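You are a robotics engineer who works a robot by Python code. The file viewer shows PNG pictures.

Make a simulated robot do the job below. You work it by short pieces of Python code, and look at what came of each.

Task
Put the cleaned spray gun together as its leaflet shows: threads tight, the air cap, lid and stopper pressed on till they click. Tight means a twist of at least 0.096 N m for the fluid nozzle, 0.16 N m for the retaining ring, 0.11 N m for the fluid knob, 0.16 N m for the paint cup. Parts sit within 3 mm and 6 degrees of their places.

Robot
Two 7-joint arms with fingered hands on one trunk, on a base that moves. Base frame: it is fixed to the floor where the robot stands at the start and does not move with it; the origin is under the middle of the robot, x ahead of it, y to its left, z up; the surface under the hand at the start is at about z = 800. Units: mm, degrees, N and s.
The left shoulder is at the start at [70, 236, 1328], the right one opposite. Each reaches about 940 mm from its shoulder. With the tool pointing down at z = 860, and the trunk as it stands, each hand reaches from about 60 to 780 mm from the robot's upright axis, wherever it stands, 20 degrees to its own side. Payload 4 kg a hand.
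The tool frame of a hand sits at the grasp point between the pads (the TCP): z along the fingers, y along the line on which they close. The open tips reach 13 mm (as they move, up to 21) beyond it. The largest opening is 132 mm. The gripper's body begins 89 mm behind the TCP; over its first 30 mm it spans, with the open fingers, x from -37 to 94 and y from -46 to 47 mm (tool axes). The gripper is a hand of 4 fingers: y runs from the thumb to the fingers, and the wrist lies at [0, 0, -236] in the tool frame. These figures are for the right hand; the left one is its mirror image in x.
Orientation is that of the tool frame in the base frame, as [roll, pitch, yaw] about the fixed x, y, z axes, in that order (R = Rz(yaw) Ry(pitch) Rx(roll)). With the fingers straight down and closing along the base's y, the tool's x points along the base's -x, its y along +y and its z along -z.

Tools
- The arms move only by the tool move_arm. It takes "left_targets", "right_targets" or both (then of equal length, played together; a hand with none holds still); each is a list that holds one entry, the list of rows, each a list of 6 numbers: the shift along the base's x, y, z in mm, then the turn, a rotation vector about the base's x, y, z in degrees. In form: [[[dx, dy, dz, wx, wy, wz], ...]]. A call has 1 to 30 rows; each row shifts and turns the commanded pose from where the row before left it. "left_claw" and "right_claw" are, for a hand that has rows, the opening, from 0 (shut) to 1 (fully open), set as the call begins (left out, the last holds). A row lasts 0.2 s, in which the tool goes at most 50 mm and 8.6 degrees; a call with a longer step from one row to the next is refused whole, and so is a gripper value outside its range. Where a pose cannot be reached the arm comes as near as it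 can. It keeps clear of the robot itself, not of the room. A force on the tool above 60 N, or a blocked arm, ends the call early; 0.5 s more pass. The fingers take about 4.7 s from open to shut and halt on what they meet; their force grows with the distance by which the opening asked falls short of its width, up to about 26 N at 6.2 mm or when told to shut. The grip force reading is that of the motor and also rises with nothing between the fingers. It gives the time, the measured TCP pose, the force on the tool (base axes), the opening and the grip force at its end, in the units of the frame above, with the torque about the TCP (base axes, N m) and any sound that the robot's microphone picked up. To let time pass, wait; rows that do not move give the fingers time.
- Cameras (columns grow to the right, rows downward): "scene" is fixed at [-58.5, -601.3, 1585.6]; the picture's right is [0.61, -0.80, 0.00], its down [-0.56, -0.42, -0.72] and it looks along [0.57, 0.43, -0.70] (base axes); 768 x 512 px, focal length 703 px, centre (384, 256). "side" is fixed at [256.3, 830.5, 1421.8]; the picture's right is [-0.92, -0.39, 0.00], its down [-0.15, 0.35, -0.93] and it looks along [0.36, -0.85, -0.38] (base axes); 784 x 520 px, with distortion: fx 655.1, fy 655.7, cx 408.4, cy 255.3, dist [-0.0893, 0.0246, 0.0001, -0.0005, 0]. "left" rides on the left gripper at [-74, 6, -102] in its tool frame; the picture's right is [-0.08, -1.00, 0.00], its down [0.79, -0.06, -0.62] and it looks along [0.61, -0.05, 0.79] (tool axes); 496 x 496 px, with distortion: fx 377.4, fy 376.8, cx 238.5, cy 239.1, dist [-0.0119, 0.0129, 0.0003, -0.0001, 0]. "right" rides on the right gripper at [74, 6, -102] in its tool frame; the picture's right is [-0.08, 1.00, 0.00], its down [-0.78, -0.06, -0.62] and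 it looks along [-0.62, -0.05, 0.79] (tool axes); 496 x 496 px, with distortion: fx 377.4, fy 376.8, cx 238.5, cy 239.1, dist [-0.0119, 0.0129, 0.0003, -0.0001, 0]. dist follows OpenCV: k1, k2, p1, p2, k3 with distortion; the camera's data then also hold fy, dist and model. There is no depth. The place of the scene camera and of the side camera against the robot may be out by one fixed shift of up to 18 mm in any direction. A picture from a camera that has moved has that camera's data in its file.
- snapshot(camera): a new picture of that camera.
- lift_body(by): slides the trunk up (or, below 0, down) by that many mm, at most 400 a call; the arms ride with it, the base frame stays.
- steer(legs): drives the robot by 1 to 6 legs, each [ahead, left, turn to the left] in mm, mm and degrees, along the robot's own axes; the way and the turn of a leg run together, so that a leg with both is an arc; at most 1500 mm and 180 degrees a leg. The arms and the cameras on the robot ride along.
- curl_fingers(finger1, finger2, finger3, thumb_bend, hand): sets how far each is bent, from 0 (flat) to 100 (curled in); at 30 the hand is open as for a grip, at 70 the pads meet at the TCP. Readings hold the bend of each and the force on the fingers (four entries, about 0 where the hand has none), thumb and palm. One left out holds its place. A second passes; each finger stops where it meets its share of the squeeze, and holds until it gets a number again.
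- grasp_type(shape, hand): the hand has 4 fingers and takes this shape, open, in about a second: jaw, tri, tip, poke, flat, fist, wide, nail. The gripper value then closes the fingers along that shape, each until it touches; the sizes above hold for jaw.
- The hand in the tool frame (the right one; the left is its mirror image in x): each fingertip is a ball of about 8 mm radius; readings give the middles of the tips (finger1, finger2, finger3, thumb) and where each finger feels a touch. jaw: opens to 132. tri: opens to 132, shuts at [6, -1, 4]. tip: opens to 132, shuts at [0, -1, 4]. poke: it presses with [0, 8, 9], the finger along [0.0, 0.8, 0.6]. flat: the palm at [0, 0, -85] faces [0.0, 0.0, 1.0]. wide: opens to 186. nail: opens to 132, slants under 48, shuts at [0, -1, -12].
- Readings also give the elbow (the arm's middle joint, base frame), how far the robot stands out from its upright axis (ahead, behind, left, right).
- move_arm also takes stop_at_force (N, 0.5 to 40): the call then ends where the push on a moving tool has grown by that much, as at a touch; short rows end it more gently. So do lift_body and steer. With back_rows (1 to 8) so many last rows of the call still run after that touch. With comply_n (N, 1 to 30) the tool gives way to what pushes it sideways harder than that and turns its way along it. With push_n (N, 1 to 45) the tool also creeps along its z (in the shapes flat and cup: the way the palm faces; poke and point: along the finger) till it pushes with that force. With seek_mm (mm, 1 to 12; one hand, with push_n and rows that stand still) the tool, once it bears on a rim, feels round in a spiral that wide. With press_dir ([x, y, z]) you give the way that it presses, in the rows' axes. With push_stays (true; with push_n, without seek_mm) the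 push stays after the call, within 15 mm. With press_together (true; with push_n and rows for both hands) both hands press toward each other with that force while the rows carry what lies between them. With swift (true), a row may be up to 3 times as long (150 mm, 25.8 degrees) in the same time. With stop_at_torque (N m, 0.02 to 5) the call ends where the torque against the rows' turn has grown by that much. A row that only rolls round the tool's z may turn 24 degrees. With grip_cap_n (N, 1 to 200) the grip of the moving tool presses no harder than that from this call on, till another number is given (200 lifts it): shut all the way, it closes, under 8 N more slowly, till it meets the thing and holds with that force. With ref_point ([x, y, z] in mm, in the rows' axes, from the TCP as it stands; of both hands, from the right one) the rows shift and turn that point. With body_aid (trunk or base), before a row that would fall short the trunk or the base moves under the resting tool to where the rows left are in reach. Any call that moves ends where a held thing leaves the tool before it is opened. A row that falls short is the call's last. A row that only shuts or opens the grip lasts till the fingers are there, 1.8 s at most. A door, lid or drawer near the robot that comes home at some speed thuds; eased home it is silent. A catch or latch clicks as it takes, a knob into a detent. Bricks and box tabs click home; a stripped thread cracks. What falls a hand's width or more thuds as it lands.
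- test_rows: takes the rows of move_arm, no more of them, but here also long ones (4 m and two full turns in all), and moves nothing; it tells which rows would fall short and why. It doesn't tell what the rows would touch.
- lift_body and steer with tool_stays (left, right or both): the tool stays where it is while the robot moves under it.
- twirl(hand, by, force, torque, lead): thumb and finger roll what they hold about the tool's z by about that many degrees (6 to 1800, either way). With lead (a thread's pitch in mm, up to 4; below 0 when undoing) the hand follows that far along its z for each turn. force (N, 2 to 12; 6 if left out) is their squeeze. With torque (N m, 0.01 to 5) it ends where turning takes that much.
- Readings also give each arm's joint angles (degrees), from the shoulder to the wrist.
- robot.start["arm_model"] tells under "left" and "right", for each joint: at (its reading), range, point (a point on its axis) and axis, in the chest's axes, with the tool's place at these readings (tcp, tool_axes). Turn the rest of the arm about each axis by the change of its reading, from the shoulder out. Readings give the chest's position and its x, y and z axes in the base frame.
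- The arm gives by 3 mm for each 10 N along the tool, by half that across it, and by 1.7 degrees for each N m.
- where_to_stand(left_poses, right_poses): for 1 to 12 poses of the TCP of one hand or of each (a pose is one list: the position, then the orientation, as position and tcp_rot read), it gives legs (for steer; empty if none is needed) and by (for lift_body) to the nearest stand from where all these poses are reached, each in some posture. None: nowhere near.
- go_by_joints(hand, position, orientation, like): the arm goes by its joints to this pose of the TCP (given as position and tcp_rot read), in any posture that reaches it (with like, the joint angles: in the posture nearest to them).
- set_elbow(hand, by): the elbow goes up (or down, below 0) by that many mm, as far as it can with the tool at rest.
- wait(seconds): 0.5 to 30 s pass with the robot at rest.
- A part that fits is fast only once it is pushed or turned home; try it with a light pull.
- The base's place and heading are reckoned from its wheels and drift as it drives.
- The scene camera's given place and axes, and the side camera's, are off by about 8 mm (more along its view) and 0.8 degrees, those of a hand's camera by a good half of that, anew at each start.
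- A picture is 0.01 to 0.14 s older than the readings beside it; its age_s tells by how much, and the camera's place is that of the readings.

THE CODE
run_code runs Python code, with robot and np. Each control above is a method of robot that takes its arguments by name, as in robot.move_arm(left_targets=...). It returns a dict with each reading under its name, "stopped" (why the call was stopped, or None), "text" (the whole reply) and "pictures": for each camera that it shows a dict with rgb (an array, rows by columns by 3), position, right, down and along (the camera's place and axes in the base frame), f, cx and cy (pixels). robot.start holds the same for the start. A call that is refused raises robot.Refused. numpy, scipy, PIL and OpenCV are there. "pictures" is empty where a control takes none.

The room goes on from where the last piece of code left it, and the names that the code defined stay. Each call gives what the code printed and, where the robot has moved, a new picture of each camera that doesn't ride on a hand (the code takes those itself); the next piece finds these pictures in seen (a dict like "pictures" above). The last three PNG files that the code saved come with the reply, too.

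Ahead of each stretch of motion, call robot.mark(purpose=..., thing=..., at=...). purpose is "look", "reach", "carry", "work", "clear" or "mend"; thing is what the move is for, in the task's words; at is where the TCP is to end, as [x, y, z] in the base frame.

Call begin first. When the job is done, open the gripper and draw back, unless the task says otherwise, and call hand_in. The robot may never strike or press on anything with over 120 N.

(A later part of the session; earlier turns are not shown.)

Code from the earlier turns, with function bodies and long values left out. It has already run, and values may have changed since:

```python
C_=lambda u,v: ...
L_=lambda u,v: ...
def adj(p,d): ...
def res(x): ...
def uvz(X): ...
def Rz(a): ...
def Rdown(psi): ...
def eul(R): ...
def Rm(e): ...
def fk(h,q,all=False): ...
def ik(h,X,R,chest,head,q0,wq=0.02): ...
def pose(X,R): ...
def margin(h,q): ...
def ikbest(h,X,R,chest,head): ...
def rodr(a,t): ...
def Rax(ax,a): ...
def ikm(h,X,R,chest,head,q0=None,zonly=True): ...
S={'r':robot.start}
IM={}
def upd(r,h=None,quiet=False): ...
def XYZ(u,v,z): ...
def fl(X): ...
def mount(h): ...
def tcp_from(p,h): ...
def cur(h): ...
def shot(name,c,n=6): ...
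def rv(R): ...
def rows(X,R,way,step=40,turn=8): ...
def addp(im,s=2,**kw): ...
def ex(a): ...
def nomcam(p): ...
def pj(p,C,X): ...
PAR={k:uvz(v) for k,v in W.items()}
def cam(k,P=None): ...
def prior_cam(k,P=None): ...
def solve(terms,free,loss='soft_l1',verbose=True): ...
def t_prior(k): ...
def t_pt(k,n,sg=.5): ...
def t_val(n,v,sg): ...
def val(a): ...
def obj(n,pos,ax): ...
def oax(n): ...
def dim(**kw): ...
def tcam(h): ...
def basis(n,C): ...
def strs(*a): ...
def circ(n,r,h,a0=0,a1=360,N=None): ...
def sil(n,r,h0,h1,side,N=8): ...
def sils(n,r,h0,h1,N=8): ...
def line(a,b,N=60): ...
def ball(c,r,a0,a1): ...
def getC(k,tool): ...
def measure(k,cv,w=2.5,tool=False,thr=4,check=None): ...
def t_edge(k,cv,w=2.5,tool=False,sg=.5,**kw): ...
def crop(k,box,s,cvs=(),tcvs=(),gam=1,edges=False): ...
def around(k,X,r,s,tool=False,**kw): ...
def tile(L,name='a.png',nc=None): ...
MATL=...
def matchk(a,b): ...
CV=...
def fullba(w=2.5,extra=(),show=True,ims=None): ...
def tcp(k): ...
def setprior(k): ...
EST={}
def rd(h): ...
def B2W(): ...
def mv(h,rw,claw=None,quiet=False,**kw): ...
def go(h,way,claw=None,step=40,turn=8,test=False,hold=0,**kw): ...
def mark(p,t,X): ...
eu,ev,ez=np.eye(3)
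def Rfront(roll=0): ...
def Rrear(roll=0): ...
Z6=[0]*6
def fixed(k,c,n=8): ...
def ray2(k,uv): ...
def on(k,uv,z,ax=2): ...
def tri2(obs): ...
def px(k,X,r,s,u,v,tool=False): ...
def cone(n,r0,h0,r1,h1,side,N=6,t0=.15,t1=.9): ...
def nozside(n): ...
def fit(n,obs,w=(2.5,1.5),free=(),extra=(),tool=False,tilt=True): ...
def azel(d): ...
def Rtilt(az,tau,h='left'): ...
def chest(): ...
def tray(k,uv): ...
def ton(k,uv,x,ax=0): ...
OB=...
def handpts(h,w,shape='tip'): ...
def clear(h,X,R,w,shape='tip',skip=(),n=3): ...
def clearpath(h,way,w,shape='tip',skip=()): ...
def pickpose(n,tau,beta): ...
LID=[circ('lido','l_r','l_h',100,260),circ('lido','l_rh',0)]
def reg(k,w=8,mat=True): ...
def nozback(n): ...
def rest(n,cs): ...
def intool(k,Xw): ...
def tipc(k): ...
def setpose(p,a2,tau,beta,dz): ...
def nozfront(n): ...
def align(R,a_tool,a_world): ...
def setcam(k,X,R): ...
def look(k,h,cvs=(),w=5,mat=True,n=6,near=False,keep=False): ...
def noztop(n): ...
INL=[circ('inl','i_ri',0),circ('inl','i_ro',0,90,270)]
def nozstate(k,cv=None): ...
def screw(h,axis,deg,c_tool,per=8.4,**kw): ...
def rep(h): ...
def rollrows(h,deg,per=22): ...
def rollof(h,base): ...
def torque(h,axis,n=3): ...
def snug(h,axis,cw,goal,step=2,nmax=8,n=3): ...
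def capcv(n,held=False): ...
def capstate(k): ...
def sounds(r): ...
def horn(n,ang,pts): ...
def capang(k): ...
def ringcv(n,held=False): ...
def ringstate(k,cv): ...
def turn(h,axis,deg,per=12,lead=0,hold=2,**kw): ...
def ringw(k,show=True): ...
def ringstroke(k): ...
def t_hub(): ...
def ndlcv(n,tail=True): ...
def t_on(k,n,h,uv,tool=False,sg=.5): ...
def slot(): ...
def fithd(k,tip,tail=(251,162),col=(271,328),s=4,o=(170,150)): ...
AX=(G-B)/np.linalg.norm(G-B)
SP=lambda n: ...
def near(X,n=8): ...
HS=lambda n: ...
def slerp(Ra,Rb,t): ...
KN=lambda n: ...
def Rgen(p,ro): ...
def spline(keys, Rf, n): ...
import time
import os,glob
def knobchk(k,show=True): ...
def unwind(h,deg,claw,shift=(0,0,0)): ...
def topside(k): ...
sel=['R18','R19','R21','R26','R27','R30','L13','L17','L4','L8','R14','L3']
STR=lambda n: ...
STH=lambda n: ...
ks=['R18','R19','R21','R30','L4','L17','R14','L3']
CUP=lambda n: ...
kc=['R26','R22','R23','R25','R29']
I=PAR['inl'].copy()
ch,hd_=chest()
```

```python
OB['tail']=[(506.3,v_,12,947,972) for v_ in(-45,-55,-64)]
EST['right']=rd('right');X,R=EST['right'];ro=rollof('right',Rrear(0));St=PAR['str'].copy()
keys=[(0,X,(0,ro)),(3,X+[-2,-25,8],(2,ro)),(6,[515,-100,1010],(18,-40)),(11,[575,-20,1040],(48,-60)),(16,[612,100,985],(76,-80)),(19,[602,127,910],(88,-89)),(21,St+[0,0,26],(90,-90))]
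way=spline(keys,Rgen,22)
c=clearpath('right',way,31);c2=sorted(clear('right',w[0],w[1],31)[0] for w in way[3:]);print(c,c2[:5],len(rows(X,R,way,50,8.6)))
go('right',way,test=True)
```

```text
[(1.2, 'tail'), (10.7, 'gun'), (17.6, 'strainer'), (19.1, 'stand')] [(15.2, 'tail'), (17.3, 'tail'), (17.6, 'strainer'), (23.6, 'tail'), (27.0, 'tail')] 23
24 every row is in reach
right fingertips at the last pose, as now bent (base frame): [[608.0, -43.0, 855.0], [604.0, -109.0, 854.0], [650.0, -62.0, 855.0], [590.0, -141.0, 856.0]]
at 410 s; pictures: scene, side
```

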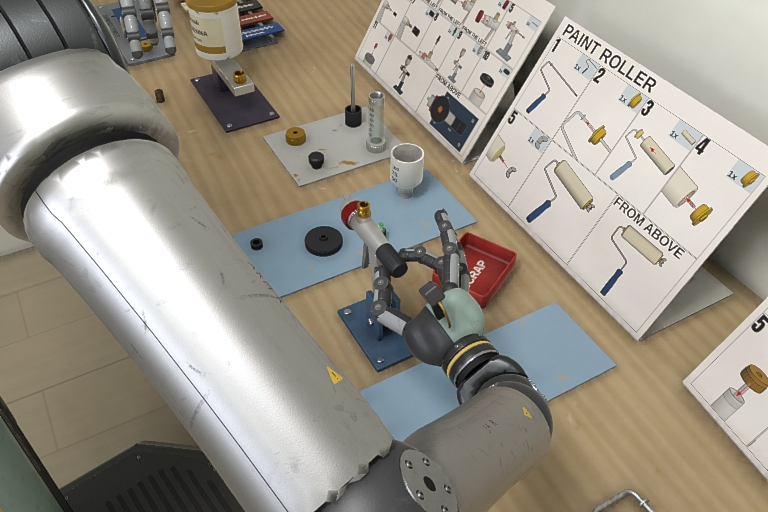

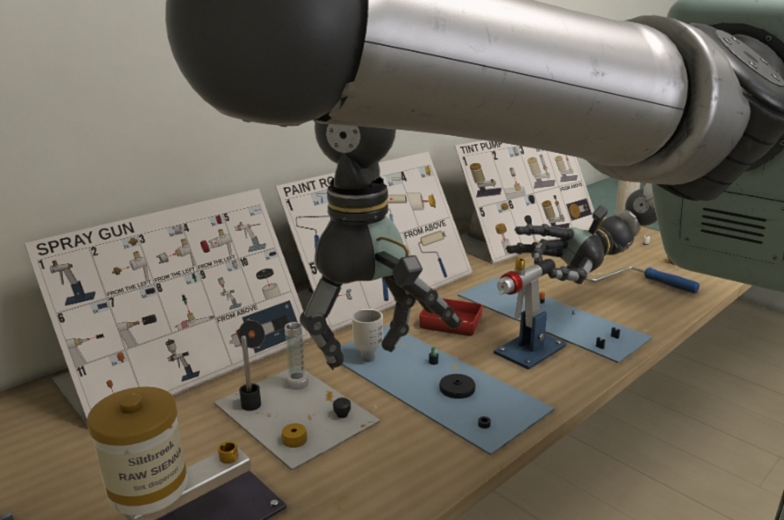

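```python
keys[1]=(3,X-AX*27+R[:,0]*6,(2,ro));way=spline(keys,Rgen,22)
mark('clear','fluid knob',way[3][0])
mv('right',[Z6],claw=33/132)
r=go('right',way[:4],turn=8.55)
mark('reach','strainer',St)
r=go('right',way[4:],turn=8.55,claw=19/132,hold=1)
look('R45','right',STR('str')[:3]+STH('str')+CUP('cp')[4:])
print(intool('R45',St))
tile([crop('R45',[0,0,496,496],2,cvs=CV['R45']+MATL)],'w4.png');time.sleep(.5)
```

```text
r t 411.2 X [506.  -66.2 959.7] (rd-est [-0.4 -0.4 -0. ] ) zax [ 0.4 57.3 -0.4] Fm [ 0.  -0.4 -0.2] T [ 4. -9. 10.] w 32.0 ff [0.0, 0.0, 0.1, 0.0, 0.0, 0.0] q [  2  71 -44  96 -15  62  99]
    {'turn': [100.0, -310.0]}
r t 412.4 X [505.4 -96.5 973.8] (rd-est [ 0.1 -0.7  0.4] ) zax [ 0.2 57.1 -4.3] F [-0.5  0.8  0. ] T [45. -2. 10.] w 32.0 ff [0.0, 0.0, 0.0, 0.1, 0.0, 0.0] q [ -1  77 -42  98 -13  63  99]
    {'turn': [100.0, -280.0]}
r t 417.3 X [593.2 128.9 860.3] (rd-est [-2.7 -0.5  1. ] ) zax [ -0.   -0.  -57.3] F [-0.7  0.1  0.2] T [ 9.  4. 40.] w 17.9 ff [0.1, 0.0, 0.1, 0.0, 0.1, 0.0] q [  82   16 -108   86  -69   -6   80]
    {'turn': [100.0, -270.0]}
R45 tcp [594.29 128.7  859.97] zax [ -0.02  -0.01 -57.3 ] res [ 1.63 -0.47 -0.4   0.26  0.42  0.22]
[-1.68  0.75 26.64]
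at 417 s; pictures: scene, side, w4.png
```

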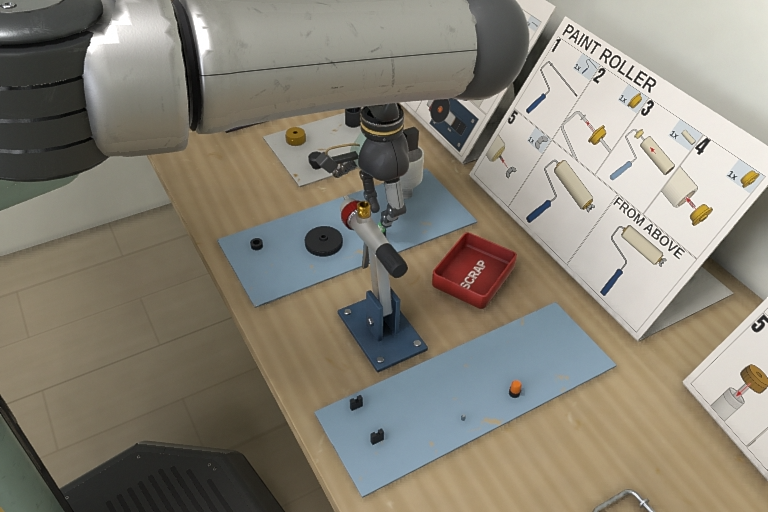

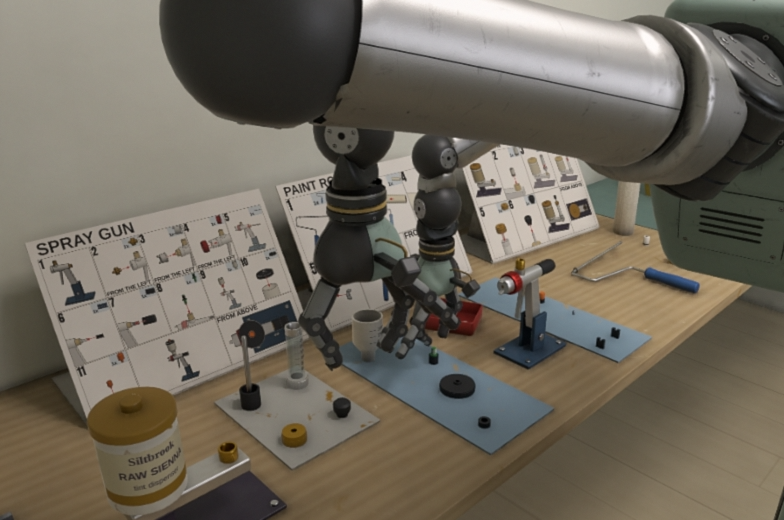

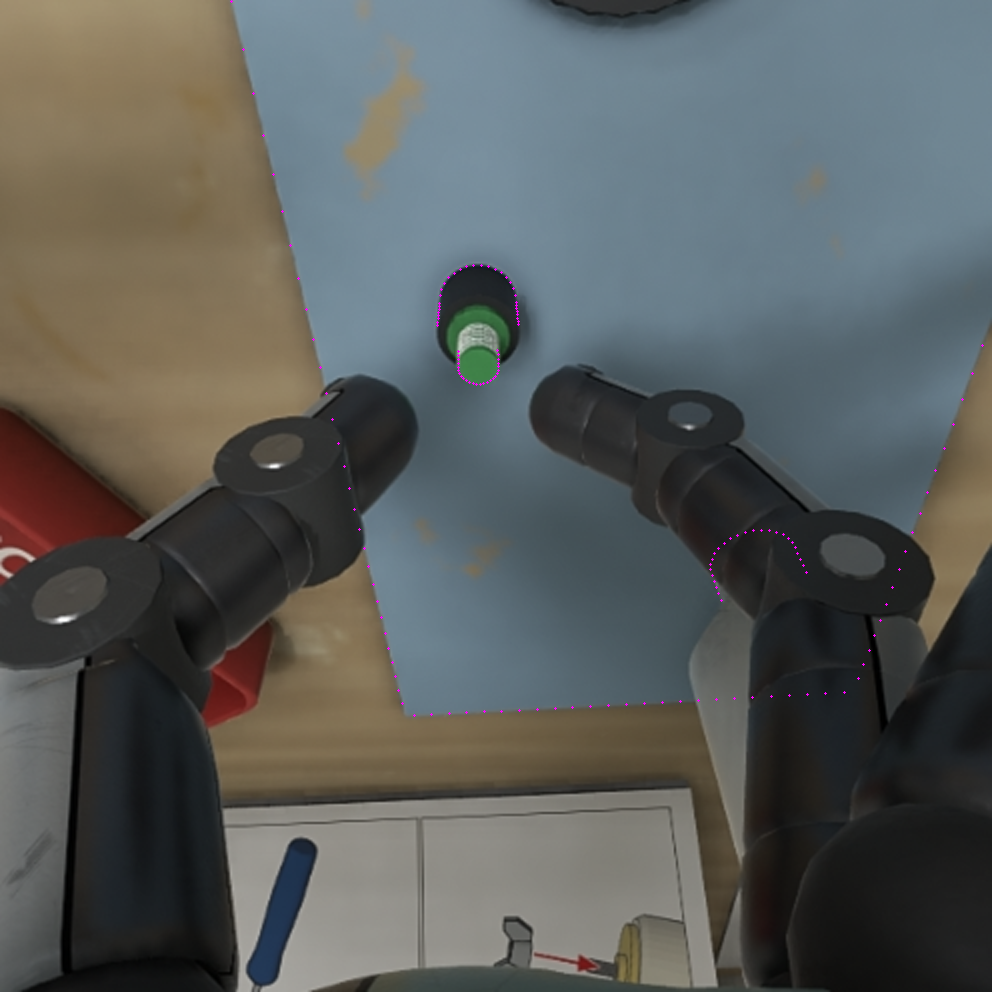

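```python
CV['R45']=STR('str')[:3]+STH('str');setprior('R45');reg('R45',4)
r=go('right',[(St+[0,0.2,12],Rdown(0),10),(St+[0,0.2,-0.3],Rdown(0),5)],claw=15/132,hold=1)
look('R46','right',STR('str')[:3]+STH('str'),near=True)
print(intool('R46',St),IM['R46']['tips'])
tile([around('R46',St-[0,0,5],60,7,cvs=STR('str')+STH('str'),tcvs=tipc('R46'),gam=.7)],'w5.png');time.sleep(.5)
```

```text
R45 tcp [594.29 128.71 859.97] zax [ -0.03  -0.02 -57.3 ] res [ 1.62 -0.46 -0.39  0.18  0.45  0.33]
r t 418.8 X [597.4 129.7 833.7] (rd-est [1.4 0.1 0.7] ) zax [ -0.1  -0.1 -57.3] F [ 0.3  0.  -0.1] T [-27. -12.   0.] w 14.2 ff [0.0, 0.0, 0.0, 0.1, 0.0, 0.0] q [  80   14 -109   82  -67   -7   77]
    {'turn': [100.0, -270.0]}
R46 tcp [597.95 128.98 833.05] zax [ -0.09  -0.18 -57.3 ] res [ 0.95 -0.95 -0.81 -0.38  0.46 -0.06]
[ 1.98  0.46 -0.28] [[ 22.5  96.2  -6.2]
 [  0.1  16.1   4.6]
 [-22.5  99.4  -8.9]
 [  0.  -16.6   4.2]]
at 419 s; pictures: scene, side, w5.png
```

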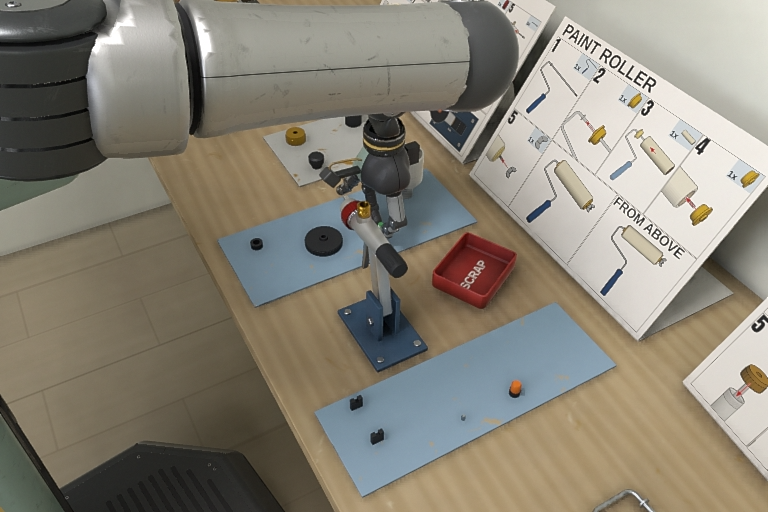

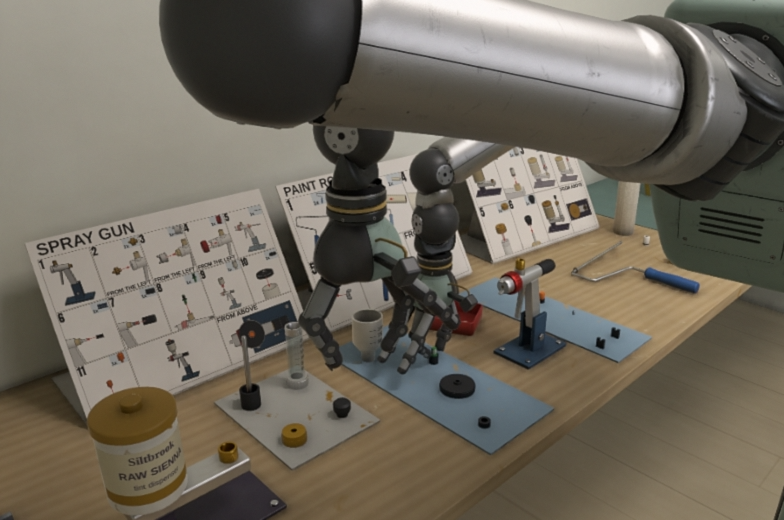

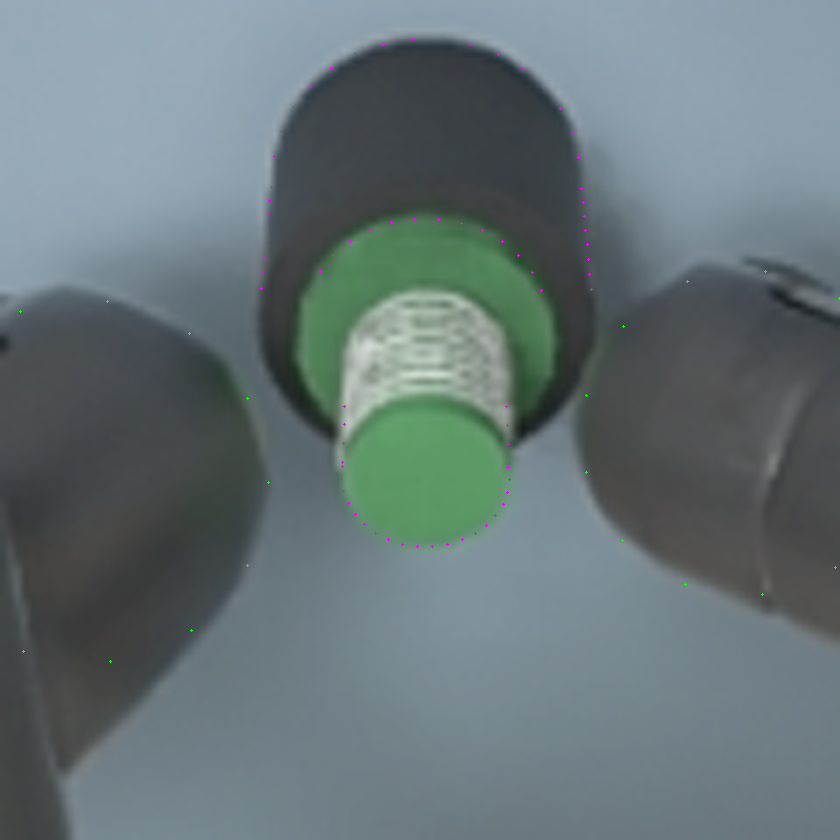

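```python
r=mv('right',[[-1.8,0.3,0,0,0,0],Z6])
look('R47','right',STR('str')[:3]+STH('str'),near=True)
c=intool('R47',St);print(c)
if abs(c[0])<.7 and abs(c[1])<1:
    r=mv('right',[Z6]*8,claw=0,grip_cap_n=4.5)
    look('R48','right',STH('str')[2:],near=True)
    if r['right_finger forces'][1]>2.5 and r['right_gripper_width']>2:
        X,R=EST['right'];mark('carry','strainer',I+[0,0,15])
        r=go('right',[(X+[0,0,12],R,4),(X+[0,0,34],R,8)])
        look('R49','right',STH('str')[2:])
        tile([around(k,np.array([0,0,12.]),60,7,tool=True,gam=.7) for k in('R48','R49')],'w6.png');time.sleep(.5)
```

```text
r t 419.4 X [596.2 128.7 832.6] (rd-est [ 0.1 -0.6 -0.4] ) zax [ -0.   -0.1 -57.3] F [ 0.1 -0.5  0. ] T [ 30. -19.  20.] w 14.2 ff [0.0, 0.0, 0.0, 0.1, 0.0, 0.0] q [  80   14 -109   82  -67   -7   78]
    {'turn': [100.0, -270.0]}
R47 tcp [595.95 129.18 832.21] zax [ -0.05  -0.07 -57.3 ] res [-0.18  0.86 -0.45 -0.38  0.7   0.02]
[-0.02  0.25 -1.12]
r t 421.8 X [596.3 128.8 833. ] (rd-est [ 0.3 -0.4  0.8] ) zax [ -0.    0.  -57.3] Fm [0.1 0.5 1. ] T [ 46.  20. -10.] w 2.4 ff [0.0, 6.2, 0.0, 0.1, 4.7, 0.1] q [  80   14 -109   82  -67   -7   77]
    {'right_touch': [None, [1.0, 5.7, 7.6], None, [-0.4, -3.3, 5.2]], 'turn': [100.0, -270.0]}
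R48 tcp [595.99 129.15 832.56] zax [ -0.05   0.01 -57.3 ] res [-0.22  0.5  -0.52 -0.06  0.56 -0.04]
r t 423.4 X [594.5 130.7 866.9] (rd-est [-1.5  1.5  0.3] ) zax [ -0.   -0.  -57.3] F [0.8 1.  0.7] T [-12.  27.   0.] w 2.2 ff [0.0, 5.0, 0.0, 0.0, 5.0, 0.1] q [  82   16 -107   86  -70   -6   80]
    {'right_touch': [None, [0.2, 5.2, 6.3], None, [-0.5, -3.9, 4.6]], 'turn': [100.0, -270.0]}
R49 tcp [595.33 130.31 866.28] zax [ -0.03   0.03 -57.3 ] res [ 1.33 -0.41 -0.82 -0.15  0.39 -0.29]
at 423 s; pictures: scene, side, w6.png
```

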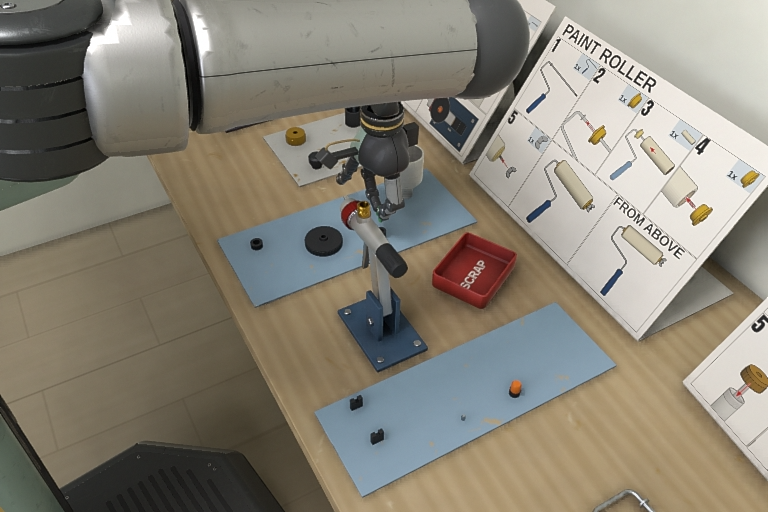

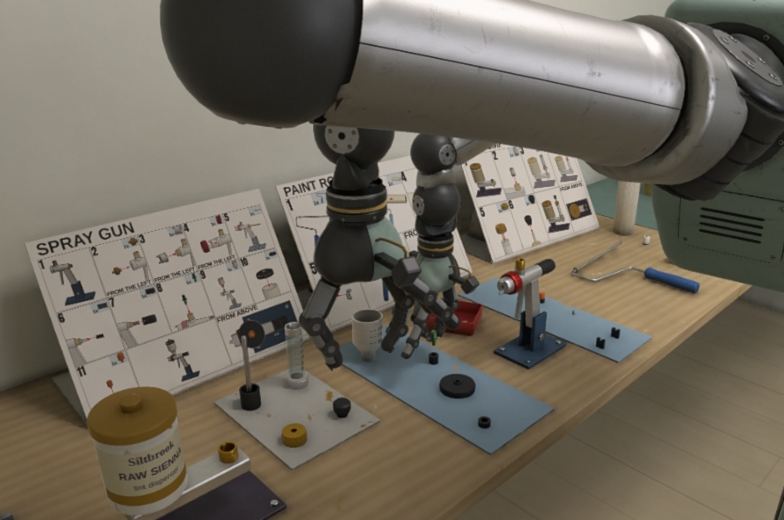

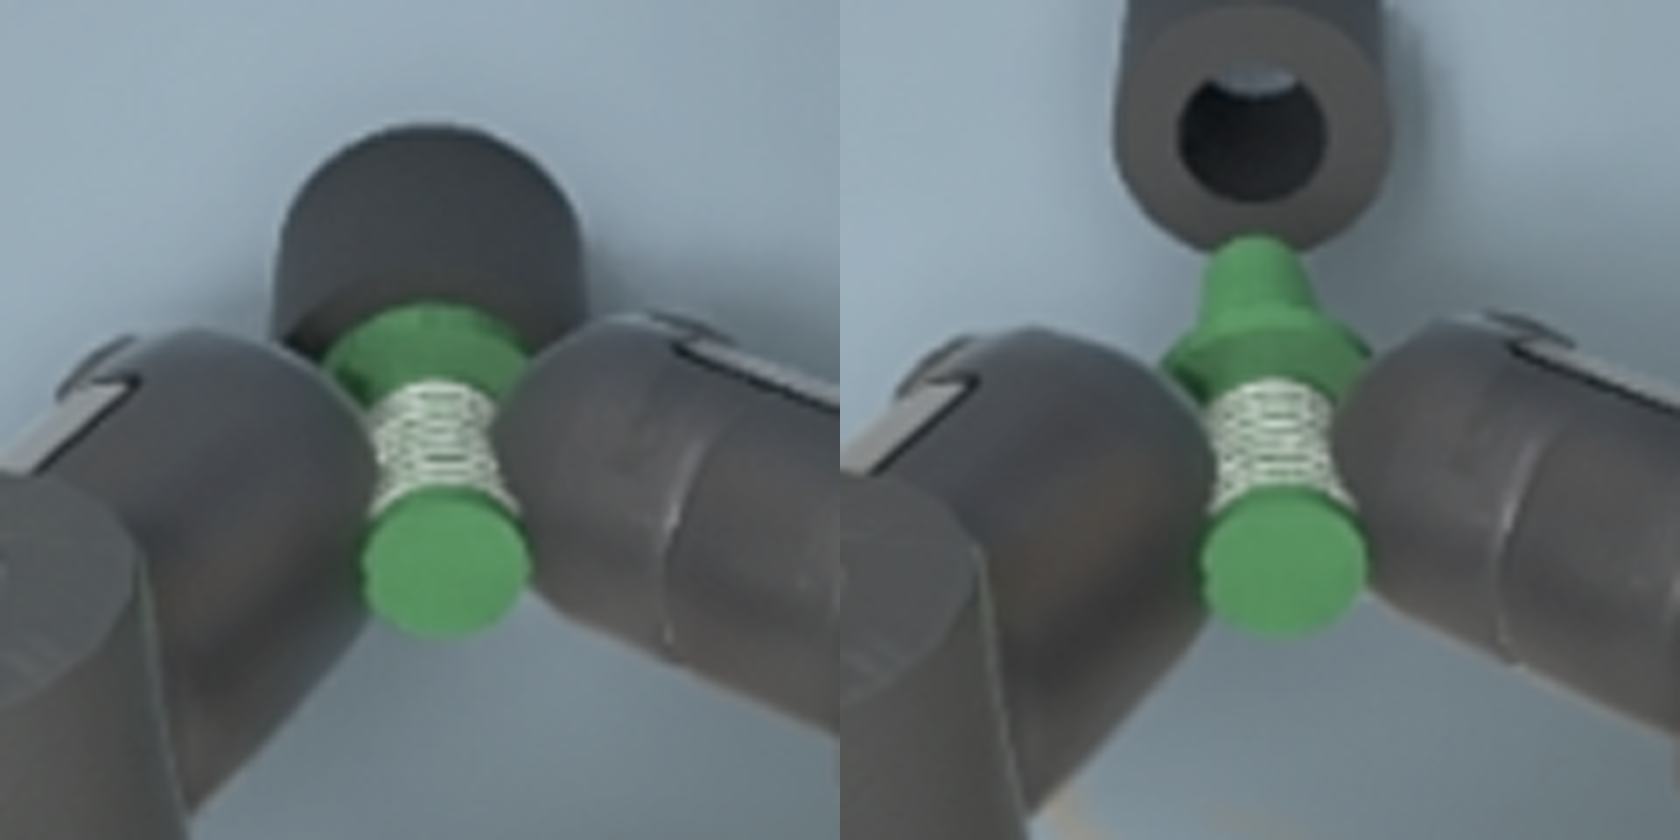

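```python
obj('ht',[0,0.4,-.8],[0,0,-1]);dim(s_rs=3.3,s_rf=6.5,s_hf=-14,s_re=2.4,s_he=-28)
HT=lambda n:[circ(n,'s_r',0,80,280),circ(n,'s_rf','s_hf',-55,-30),circ(n,'s_rf','s_hf',30,55)]+sils(n,'s_rs',-26,-23,4)+[circ(n,'s_re','s_he',-60,60)]
fit('ht',[('R49',HT('ht'))],w=(3,2,1.5),tool=True,free=('s_rs','s_he'),extra=[(lambda:np.array([(PAR['ht'][2]+.8)/.3]),['ht'],1)])
print(PAR['ht']+oax('ht')*val('s_he'))
OB['strainer']=[(596,129.4,9,800,819)]
X,R=EST['right'];Ri=align(Rdown(0),np.array([0,-oax('ht')[1],1.]),-ez);f_t=PAR['ht']+oax('ht')*val('s_he');f_t[0]=0.2;f_t[2]=27.5
P=I+[0,0,9]-Ri@f_t
keys=[(0,X,(0,)),(4,[592,122,985],(.3,)),(7,[555,75,1055],(.7,)),(10,[512,24,1052],(1,)),(12,P,(1,))]
way=spline(keys,lambda t:slerp(R,Ri,t),13)
c=clearpath('right',way,6);print(c,len(rows(X,R,way,50,8.6)))
if c[0][0]>12:
    r=go('right',way,hold=1)
    look('R50','right',INL)
    X,R=EST['right'];print('tip',X+R@f_t-I)
    tile([crop('R50',[0,0,496,496],2,cvs=CV['R50']+MATL,tcvs=HT('ht')),around('R50',I+[0,0,12],55,9,cvs=INL,tcvs=HT('ht'))],'w7.png');time.sleep(.5)
```

```text
ht [-0.21  0.83 -0.77] +- [0.26 0.06 0.3 ] ax [ -0.74   3.1  -57.21] [0.89 0.21] {'s_rs': 3.29, 's_he': -28.61} rms 0.57 53
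[ 0.16 -0.72 27.8 ]
[(22.3, 'stand'), (31.8, 'cup'), (41.9, 'strainer'), (43.0, 'gun')] 13
r t 426.5 X [ 504.7   14.5 1033.1] (rd-est [-1.5 -1.2  0.8] ) zax [ -0.3   3.  -57.2] F [-0.6  0.1  1.2] T [-27. -12. -10.] w 2.2 ff [0.0, 5.1, 0.1, 0.0, 5.0, 0.0] q [ 112   40 -113  130  -70    7   98]
    {'right_touch': [None, [-0.5, 5.5, 6.2], None, [-0.3, -4.1, 5.2]], 'turn': [70.0, -270.0]}
R50 tcp [ 505.21   14.54 1032.97] zax [ -0.27   2.96 -57.22] res [ 0.7   0.28 -0.1  -0.59  0.06 -0.04]
tip [-1.15 -1.23  9.7 ]
at 427 s; pictures: scene, side, w7.png
```

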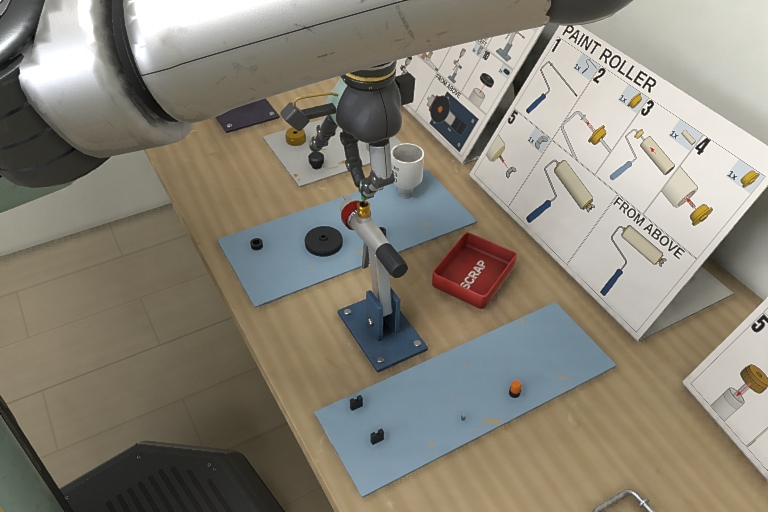

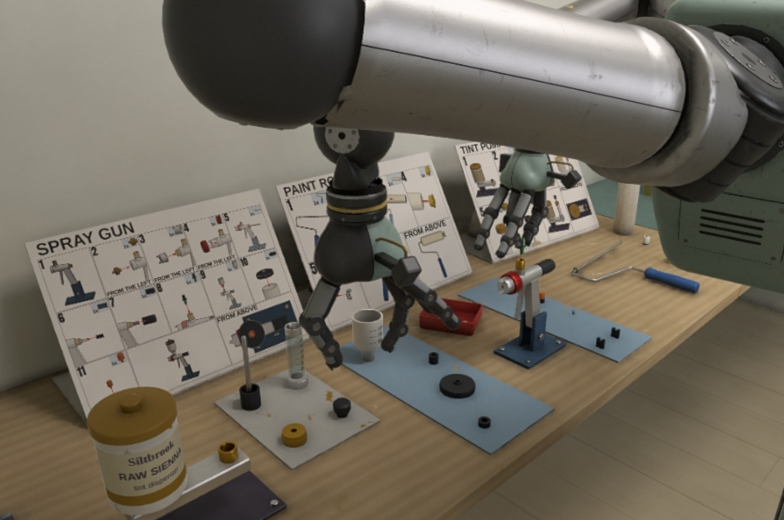

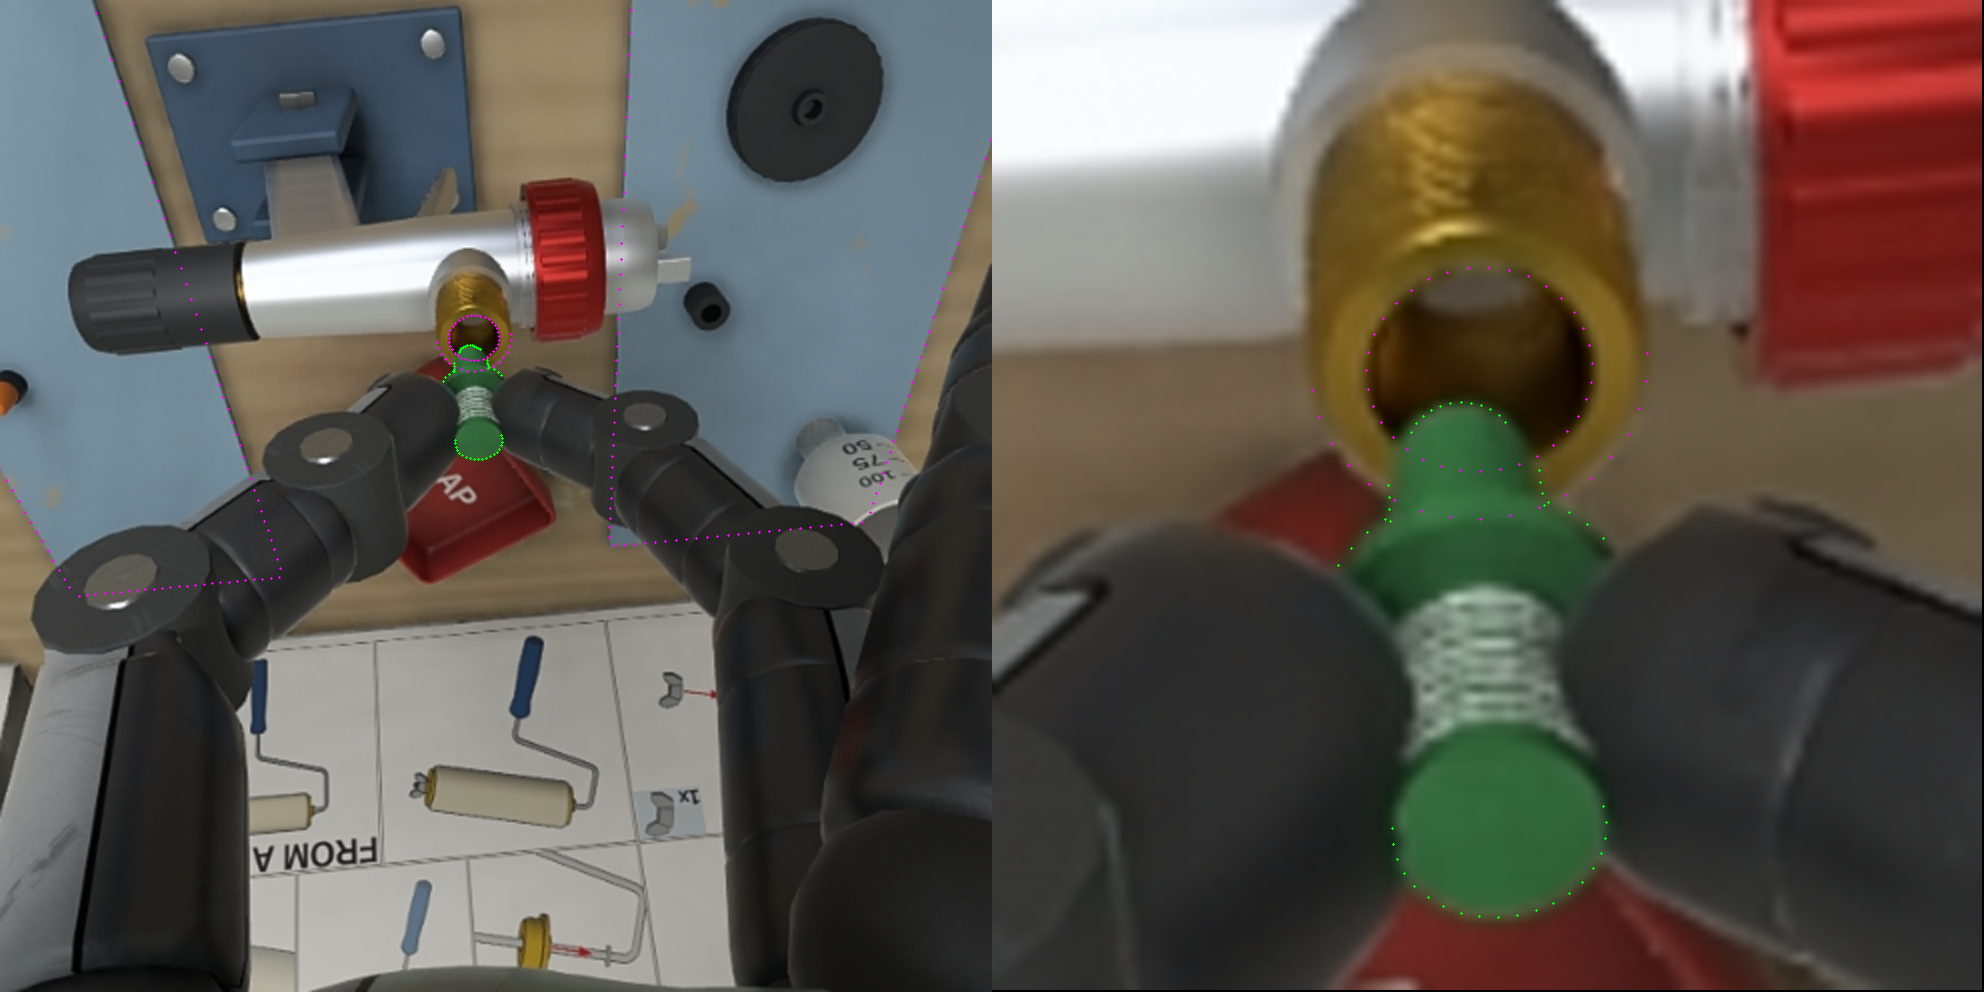

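```python
X,R=EST['right']
r=go('right',[(X+[0.8,1.0,-8],R,4)],hold=1)
look('R51','right',[circ('inl','i_ri',0,-110,110),circ('inl','i_ro',0,80,130),circ('inl','i_ro',0,-130,-80)],near=True)
X,R=EST['right'];e=X+R@f_t-I;print('tip',e)
if np.hypot(*e[:2])<1.3:
    mark('work','strainer',I+[0,0,13])
    X1=X-[e[0]*.7,e[1]*.7,e[2]+2]
    r=go('right',[(X1,R,2),(X1-[0,0,9],R,3),(X1-[0,0,15],R,1)],stop_at_force=3,hold=2)
    print(sounds(r))
    look('R52','right',[],near=True);X,R=EST['right'];print('tip',X+R@f_t-I)
    fixed('S15','side')
    tile([around('R52',I+[0,0,5],50,8,cvs=INL,tcvs=HT('ht')),around('S15',I,25,16)],'w8.png');time.sleep(.5)
```

```text
r t 427.4 X [ 506.4   15.1 1025.9] (rd-est [ 0.4 -0.4  0.9] ) zax [ -0.3   3.  -57.2] F [ 0.4  0.4 -0.1] T [ -2.  54. -30.] w 2.2 ff [0.1, 4.9, 0.0, 0.0, 5.0, 0.0] q [ 111   40 -113  129  -69    6   97]
    {'right_touch': [None, [0.1, 5.5, 6.5], None, [-0.2, -3.2, 4.7]], 'turn': [70.0, -270.0]}
R51 tcp [ 506.45   15.34 1025.39] zax [ -0.33   2.98 -57.22] res [ 0.24  0.49 -0.53 -0.79  0.61  0.15]
tip [ 0.06 -0.42  2.12]
r t 430.2 X [ 507.    15.8 1009.2] (rd-est [0. 0. 0.] ) zax [ -0.3   3.  -57.2] F [-1.8 -0.7  2.6] T [-4.  9. 10.] w 3.0 ff [0.0, 6.3, 0.0, 0.1, 6.0, 0.0] q [ 108   39 -114  128  -68    4   96]
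  STOP stopped in row 11 (right hand): the force on the tool changed by as much as was asked; the commanded pose now lies on the row's line, as far along as the tool got {'right_touch': [None, [0.2, 4.4, 7.6], None, [-0.2, -3.7, 4.8]], 'turn': [70.0, -270.0]}
{}
R52 tcp [ 506.87   15.79 1008.83] zax [ -0.33   3.04 -57.22] res [-0.03  0.   -0.51 -0.01  0.35 -0.08]
tip [  0.47   0.05 -14.44]
at 430 s; pictures: scene, side, w8.png
```

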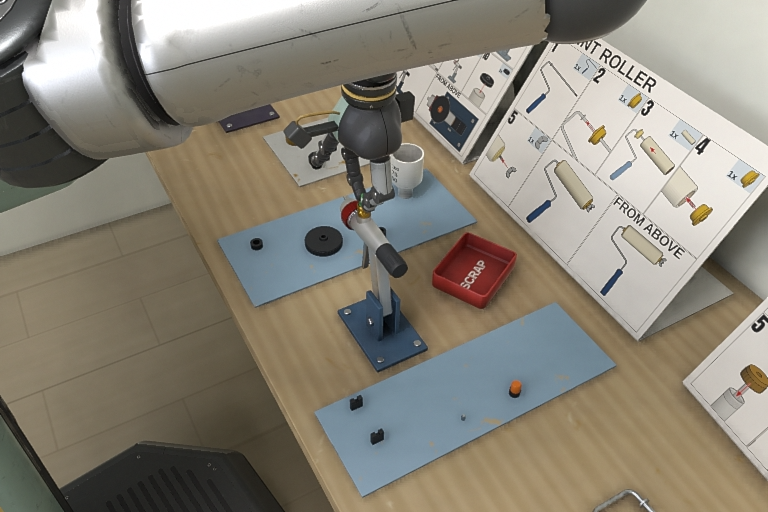

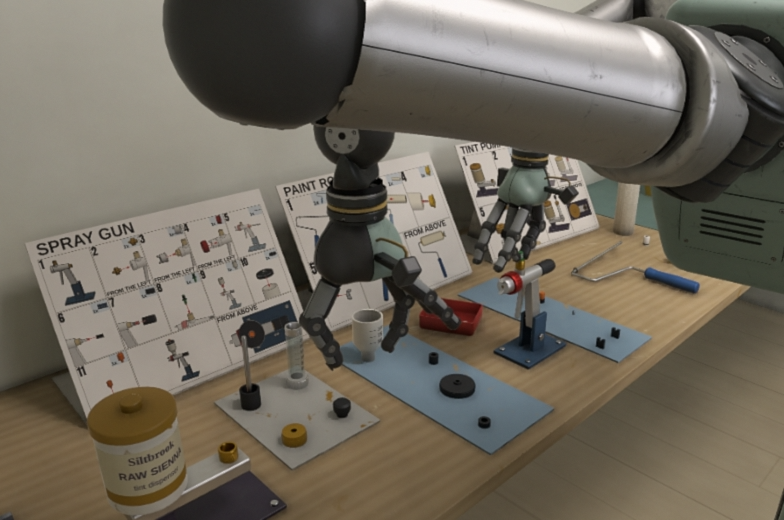

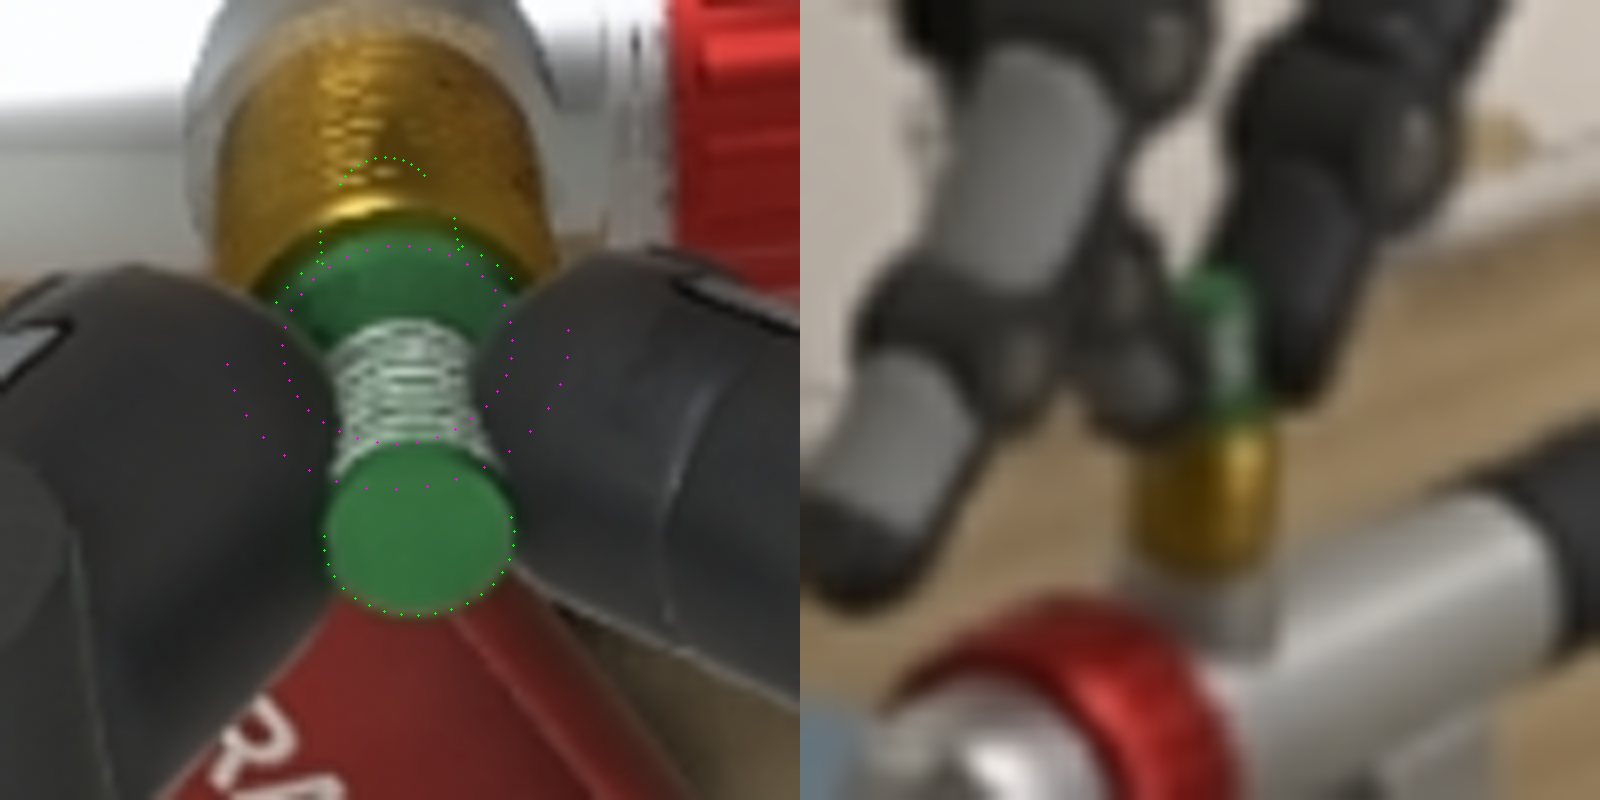

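```python
for f in glob.glob('w*.png'): os.remove(f)
OB['str2']=[(506,16.5,5,990,1010.5)];OB['cup']=[(685.4,204.3,27,838,890),(685.4,204.3,20,825,839),(685.4,204.3,12.5,800,826)]
X,R=EST['right'];Cp=PAR['cp'].copy()
mark('clear','strainer',X+[0,0,24])
mv('right',[Z6],claw=20/132)
r=go('right',[(X+[0,0,24],R,9)])
look('R53','right',[circ('inl','i_ro',0,80,130),circ('inl','i_ro',0,-130,-80)]+LID)
obj('sg2',I+[0,0,14.2],[0,0,1]);fit('sg2',[('R53',STR('sg2'))],w=(3,2,1.5),extra=[(lambda:np.array([(PAR['sg2'][2]-I[2]-14.2)/.3]),['sg2'],1)]);print(PAR['sg2']-I)
X,R=EST['right']
keys=[(0,X,(0,)),(4,[530,40,1058],(25,)),(10,[630,140,1025],(75,)),(15,[680,198,955],(118,)),(17,Cp+[0,0,26],(130,))]
way=spline(keys,Rdown,18)
c=clearpath('right',way,66);print(c,len(rows(X,R,way,50,8.6)))
if c[0][0]>12 and np.linalg.norm((PAR['sg2']-I)[:2])<2:
    mark('reach','paint cup',Cp-[0,0,12])
    r=go('right',way,claw=68/132,turn=8.55,hold=1)
    look('R54','right',CUP('cp')[:4]);print(intool('R54',Cp))
    tile([around('R53',I+[0,0,5],55,9,cvs=STR('sg2')),crop('R54',[0,0,496,496],2,cvs=CV['R54']+MATL)],'x1.png');time.sleep(.5)
```

```text
r t 431.9 X [ 507.1   16.2 1009.4] (rd-est [0.2 0.4 0.6] ) zax [ -0.3   3.  -57.2] Fm [-0.7 -0.1  1.1] T [9. 4. 0.] w 21.2 ff [0.0, 0.1, 0.1, 0.1, 0.0, 0.1] q [ 108   39 -114  128  -69    4   96]
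    {'turn': [70.0, -270.0]}
r t 432.9 X [ 508.2   17.3 1032.9] (rd-est [1.3 1.5 0.1] ) zax [ -0.3   3.1 -57.2] F [0.4 0.6 1.2] T [ -1. -22.  10.] w 21.2 ff [0.1, 0.0, 0.1, 0.1, 0.0, 0.1] q [ 111   40 -112  129  -70    7   97]
    {'turn': [70.0, -270.0]}
R53 tcp [ 507.47   16.68 1032.28] zax [ -0.26   2.97 -57.22] res [-0.92 -0.88 -0.78 -0.48  0.43  0.71]
sg2 [ 506.98   16.86 1010.04] +- [0.22 0.06 0.3 ] ax [-0.33  1.15 57.29] [0.77 0.65] {} rms 0.85 48
[ 0.95  0.38 14.27]
[(17.1, 'cup'), (33.5, 'str2'), (38.9, 'stand'), (48.3, 'gun')] 19
r t 437.3 X [685.5 203.1 916.6] (rd-est [ 0.1 -1.3  0.7] ) zax [ -0.2  -0.2 -57.3] F [0.3 0.5 0. ] T [ 27.  12. -40.] w 66.8 ff [0.1, 0.1, 0.1, 0.0, 0.1, 0.1] q [  96   -5 -128   59  -59   24  -51]
    {'turn': [240.0, -130.0]}
R54 tcp [685.54 203.13 915.64] zax [ -0.16  -0.11 -57.3 ] res [-0.04 -0.22 -1.52  0.82  0.06 -0.49]
[-0.99 -0.77 25.76]
at 437 s; pictures: scene, side, x1.png
```

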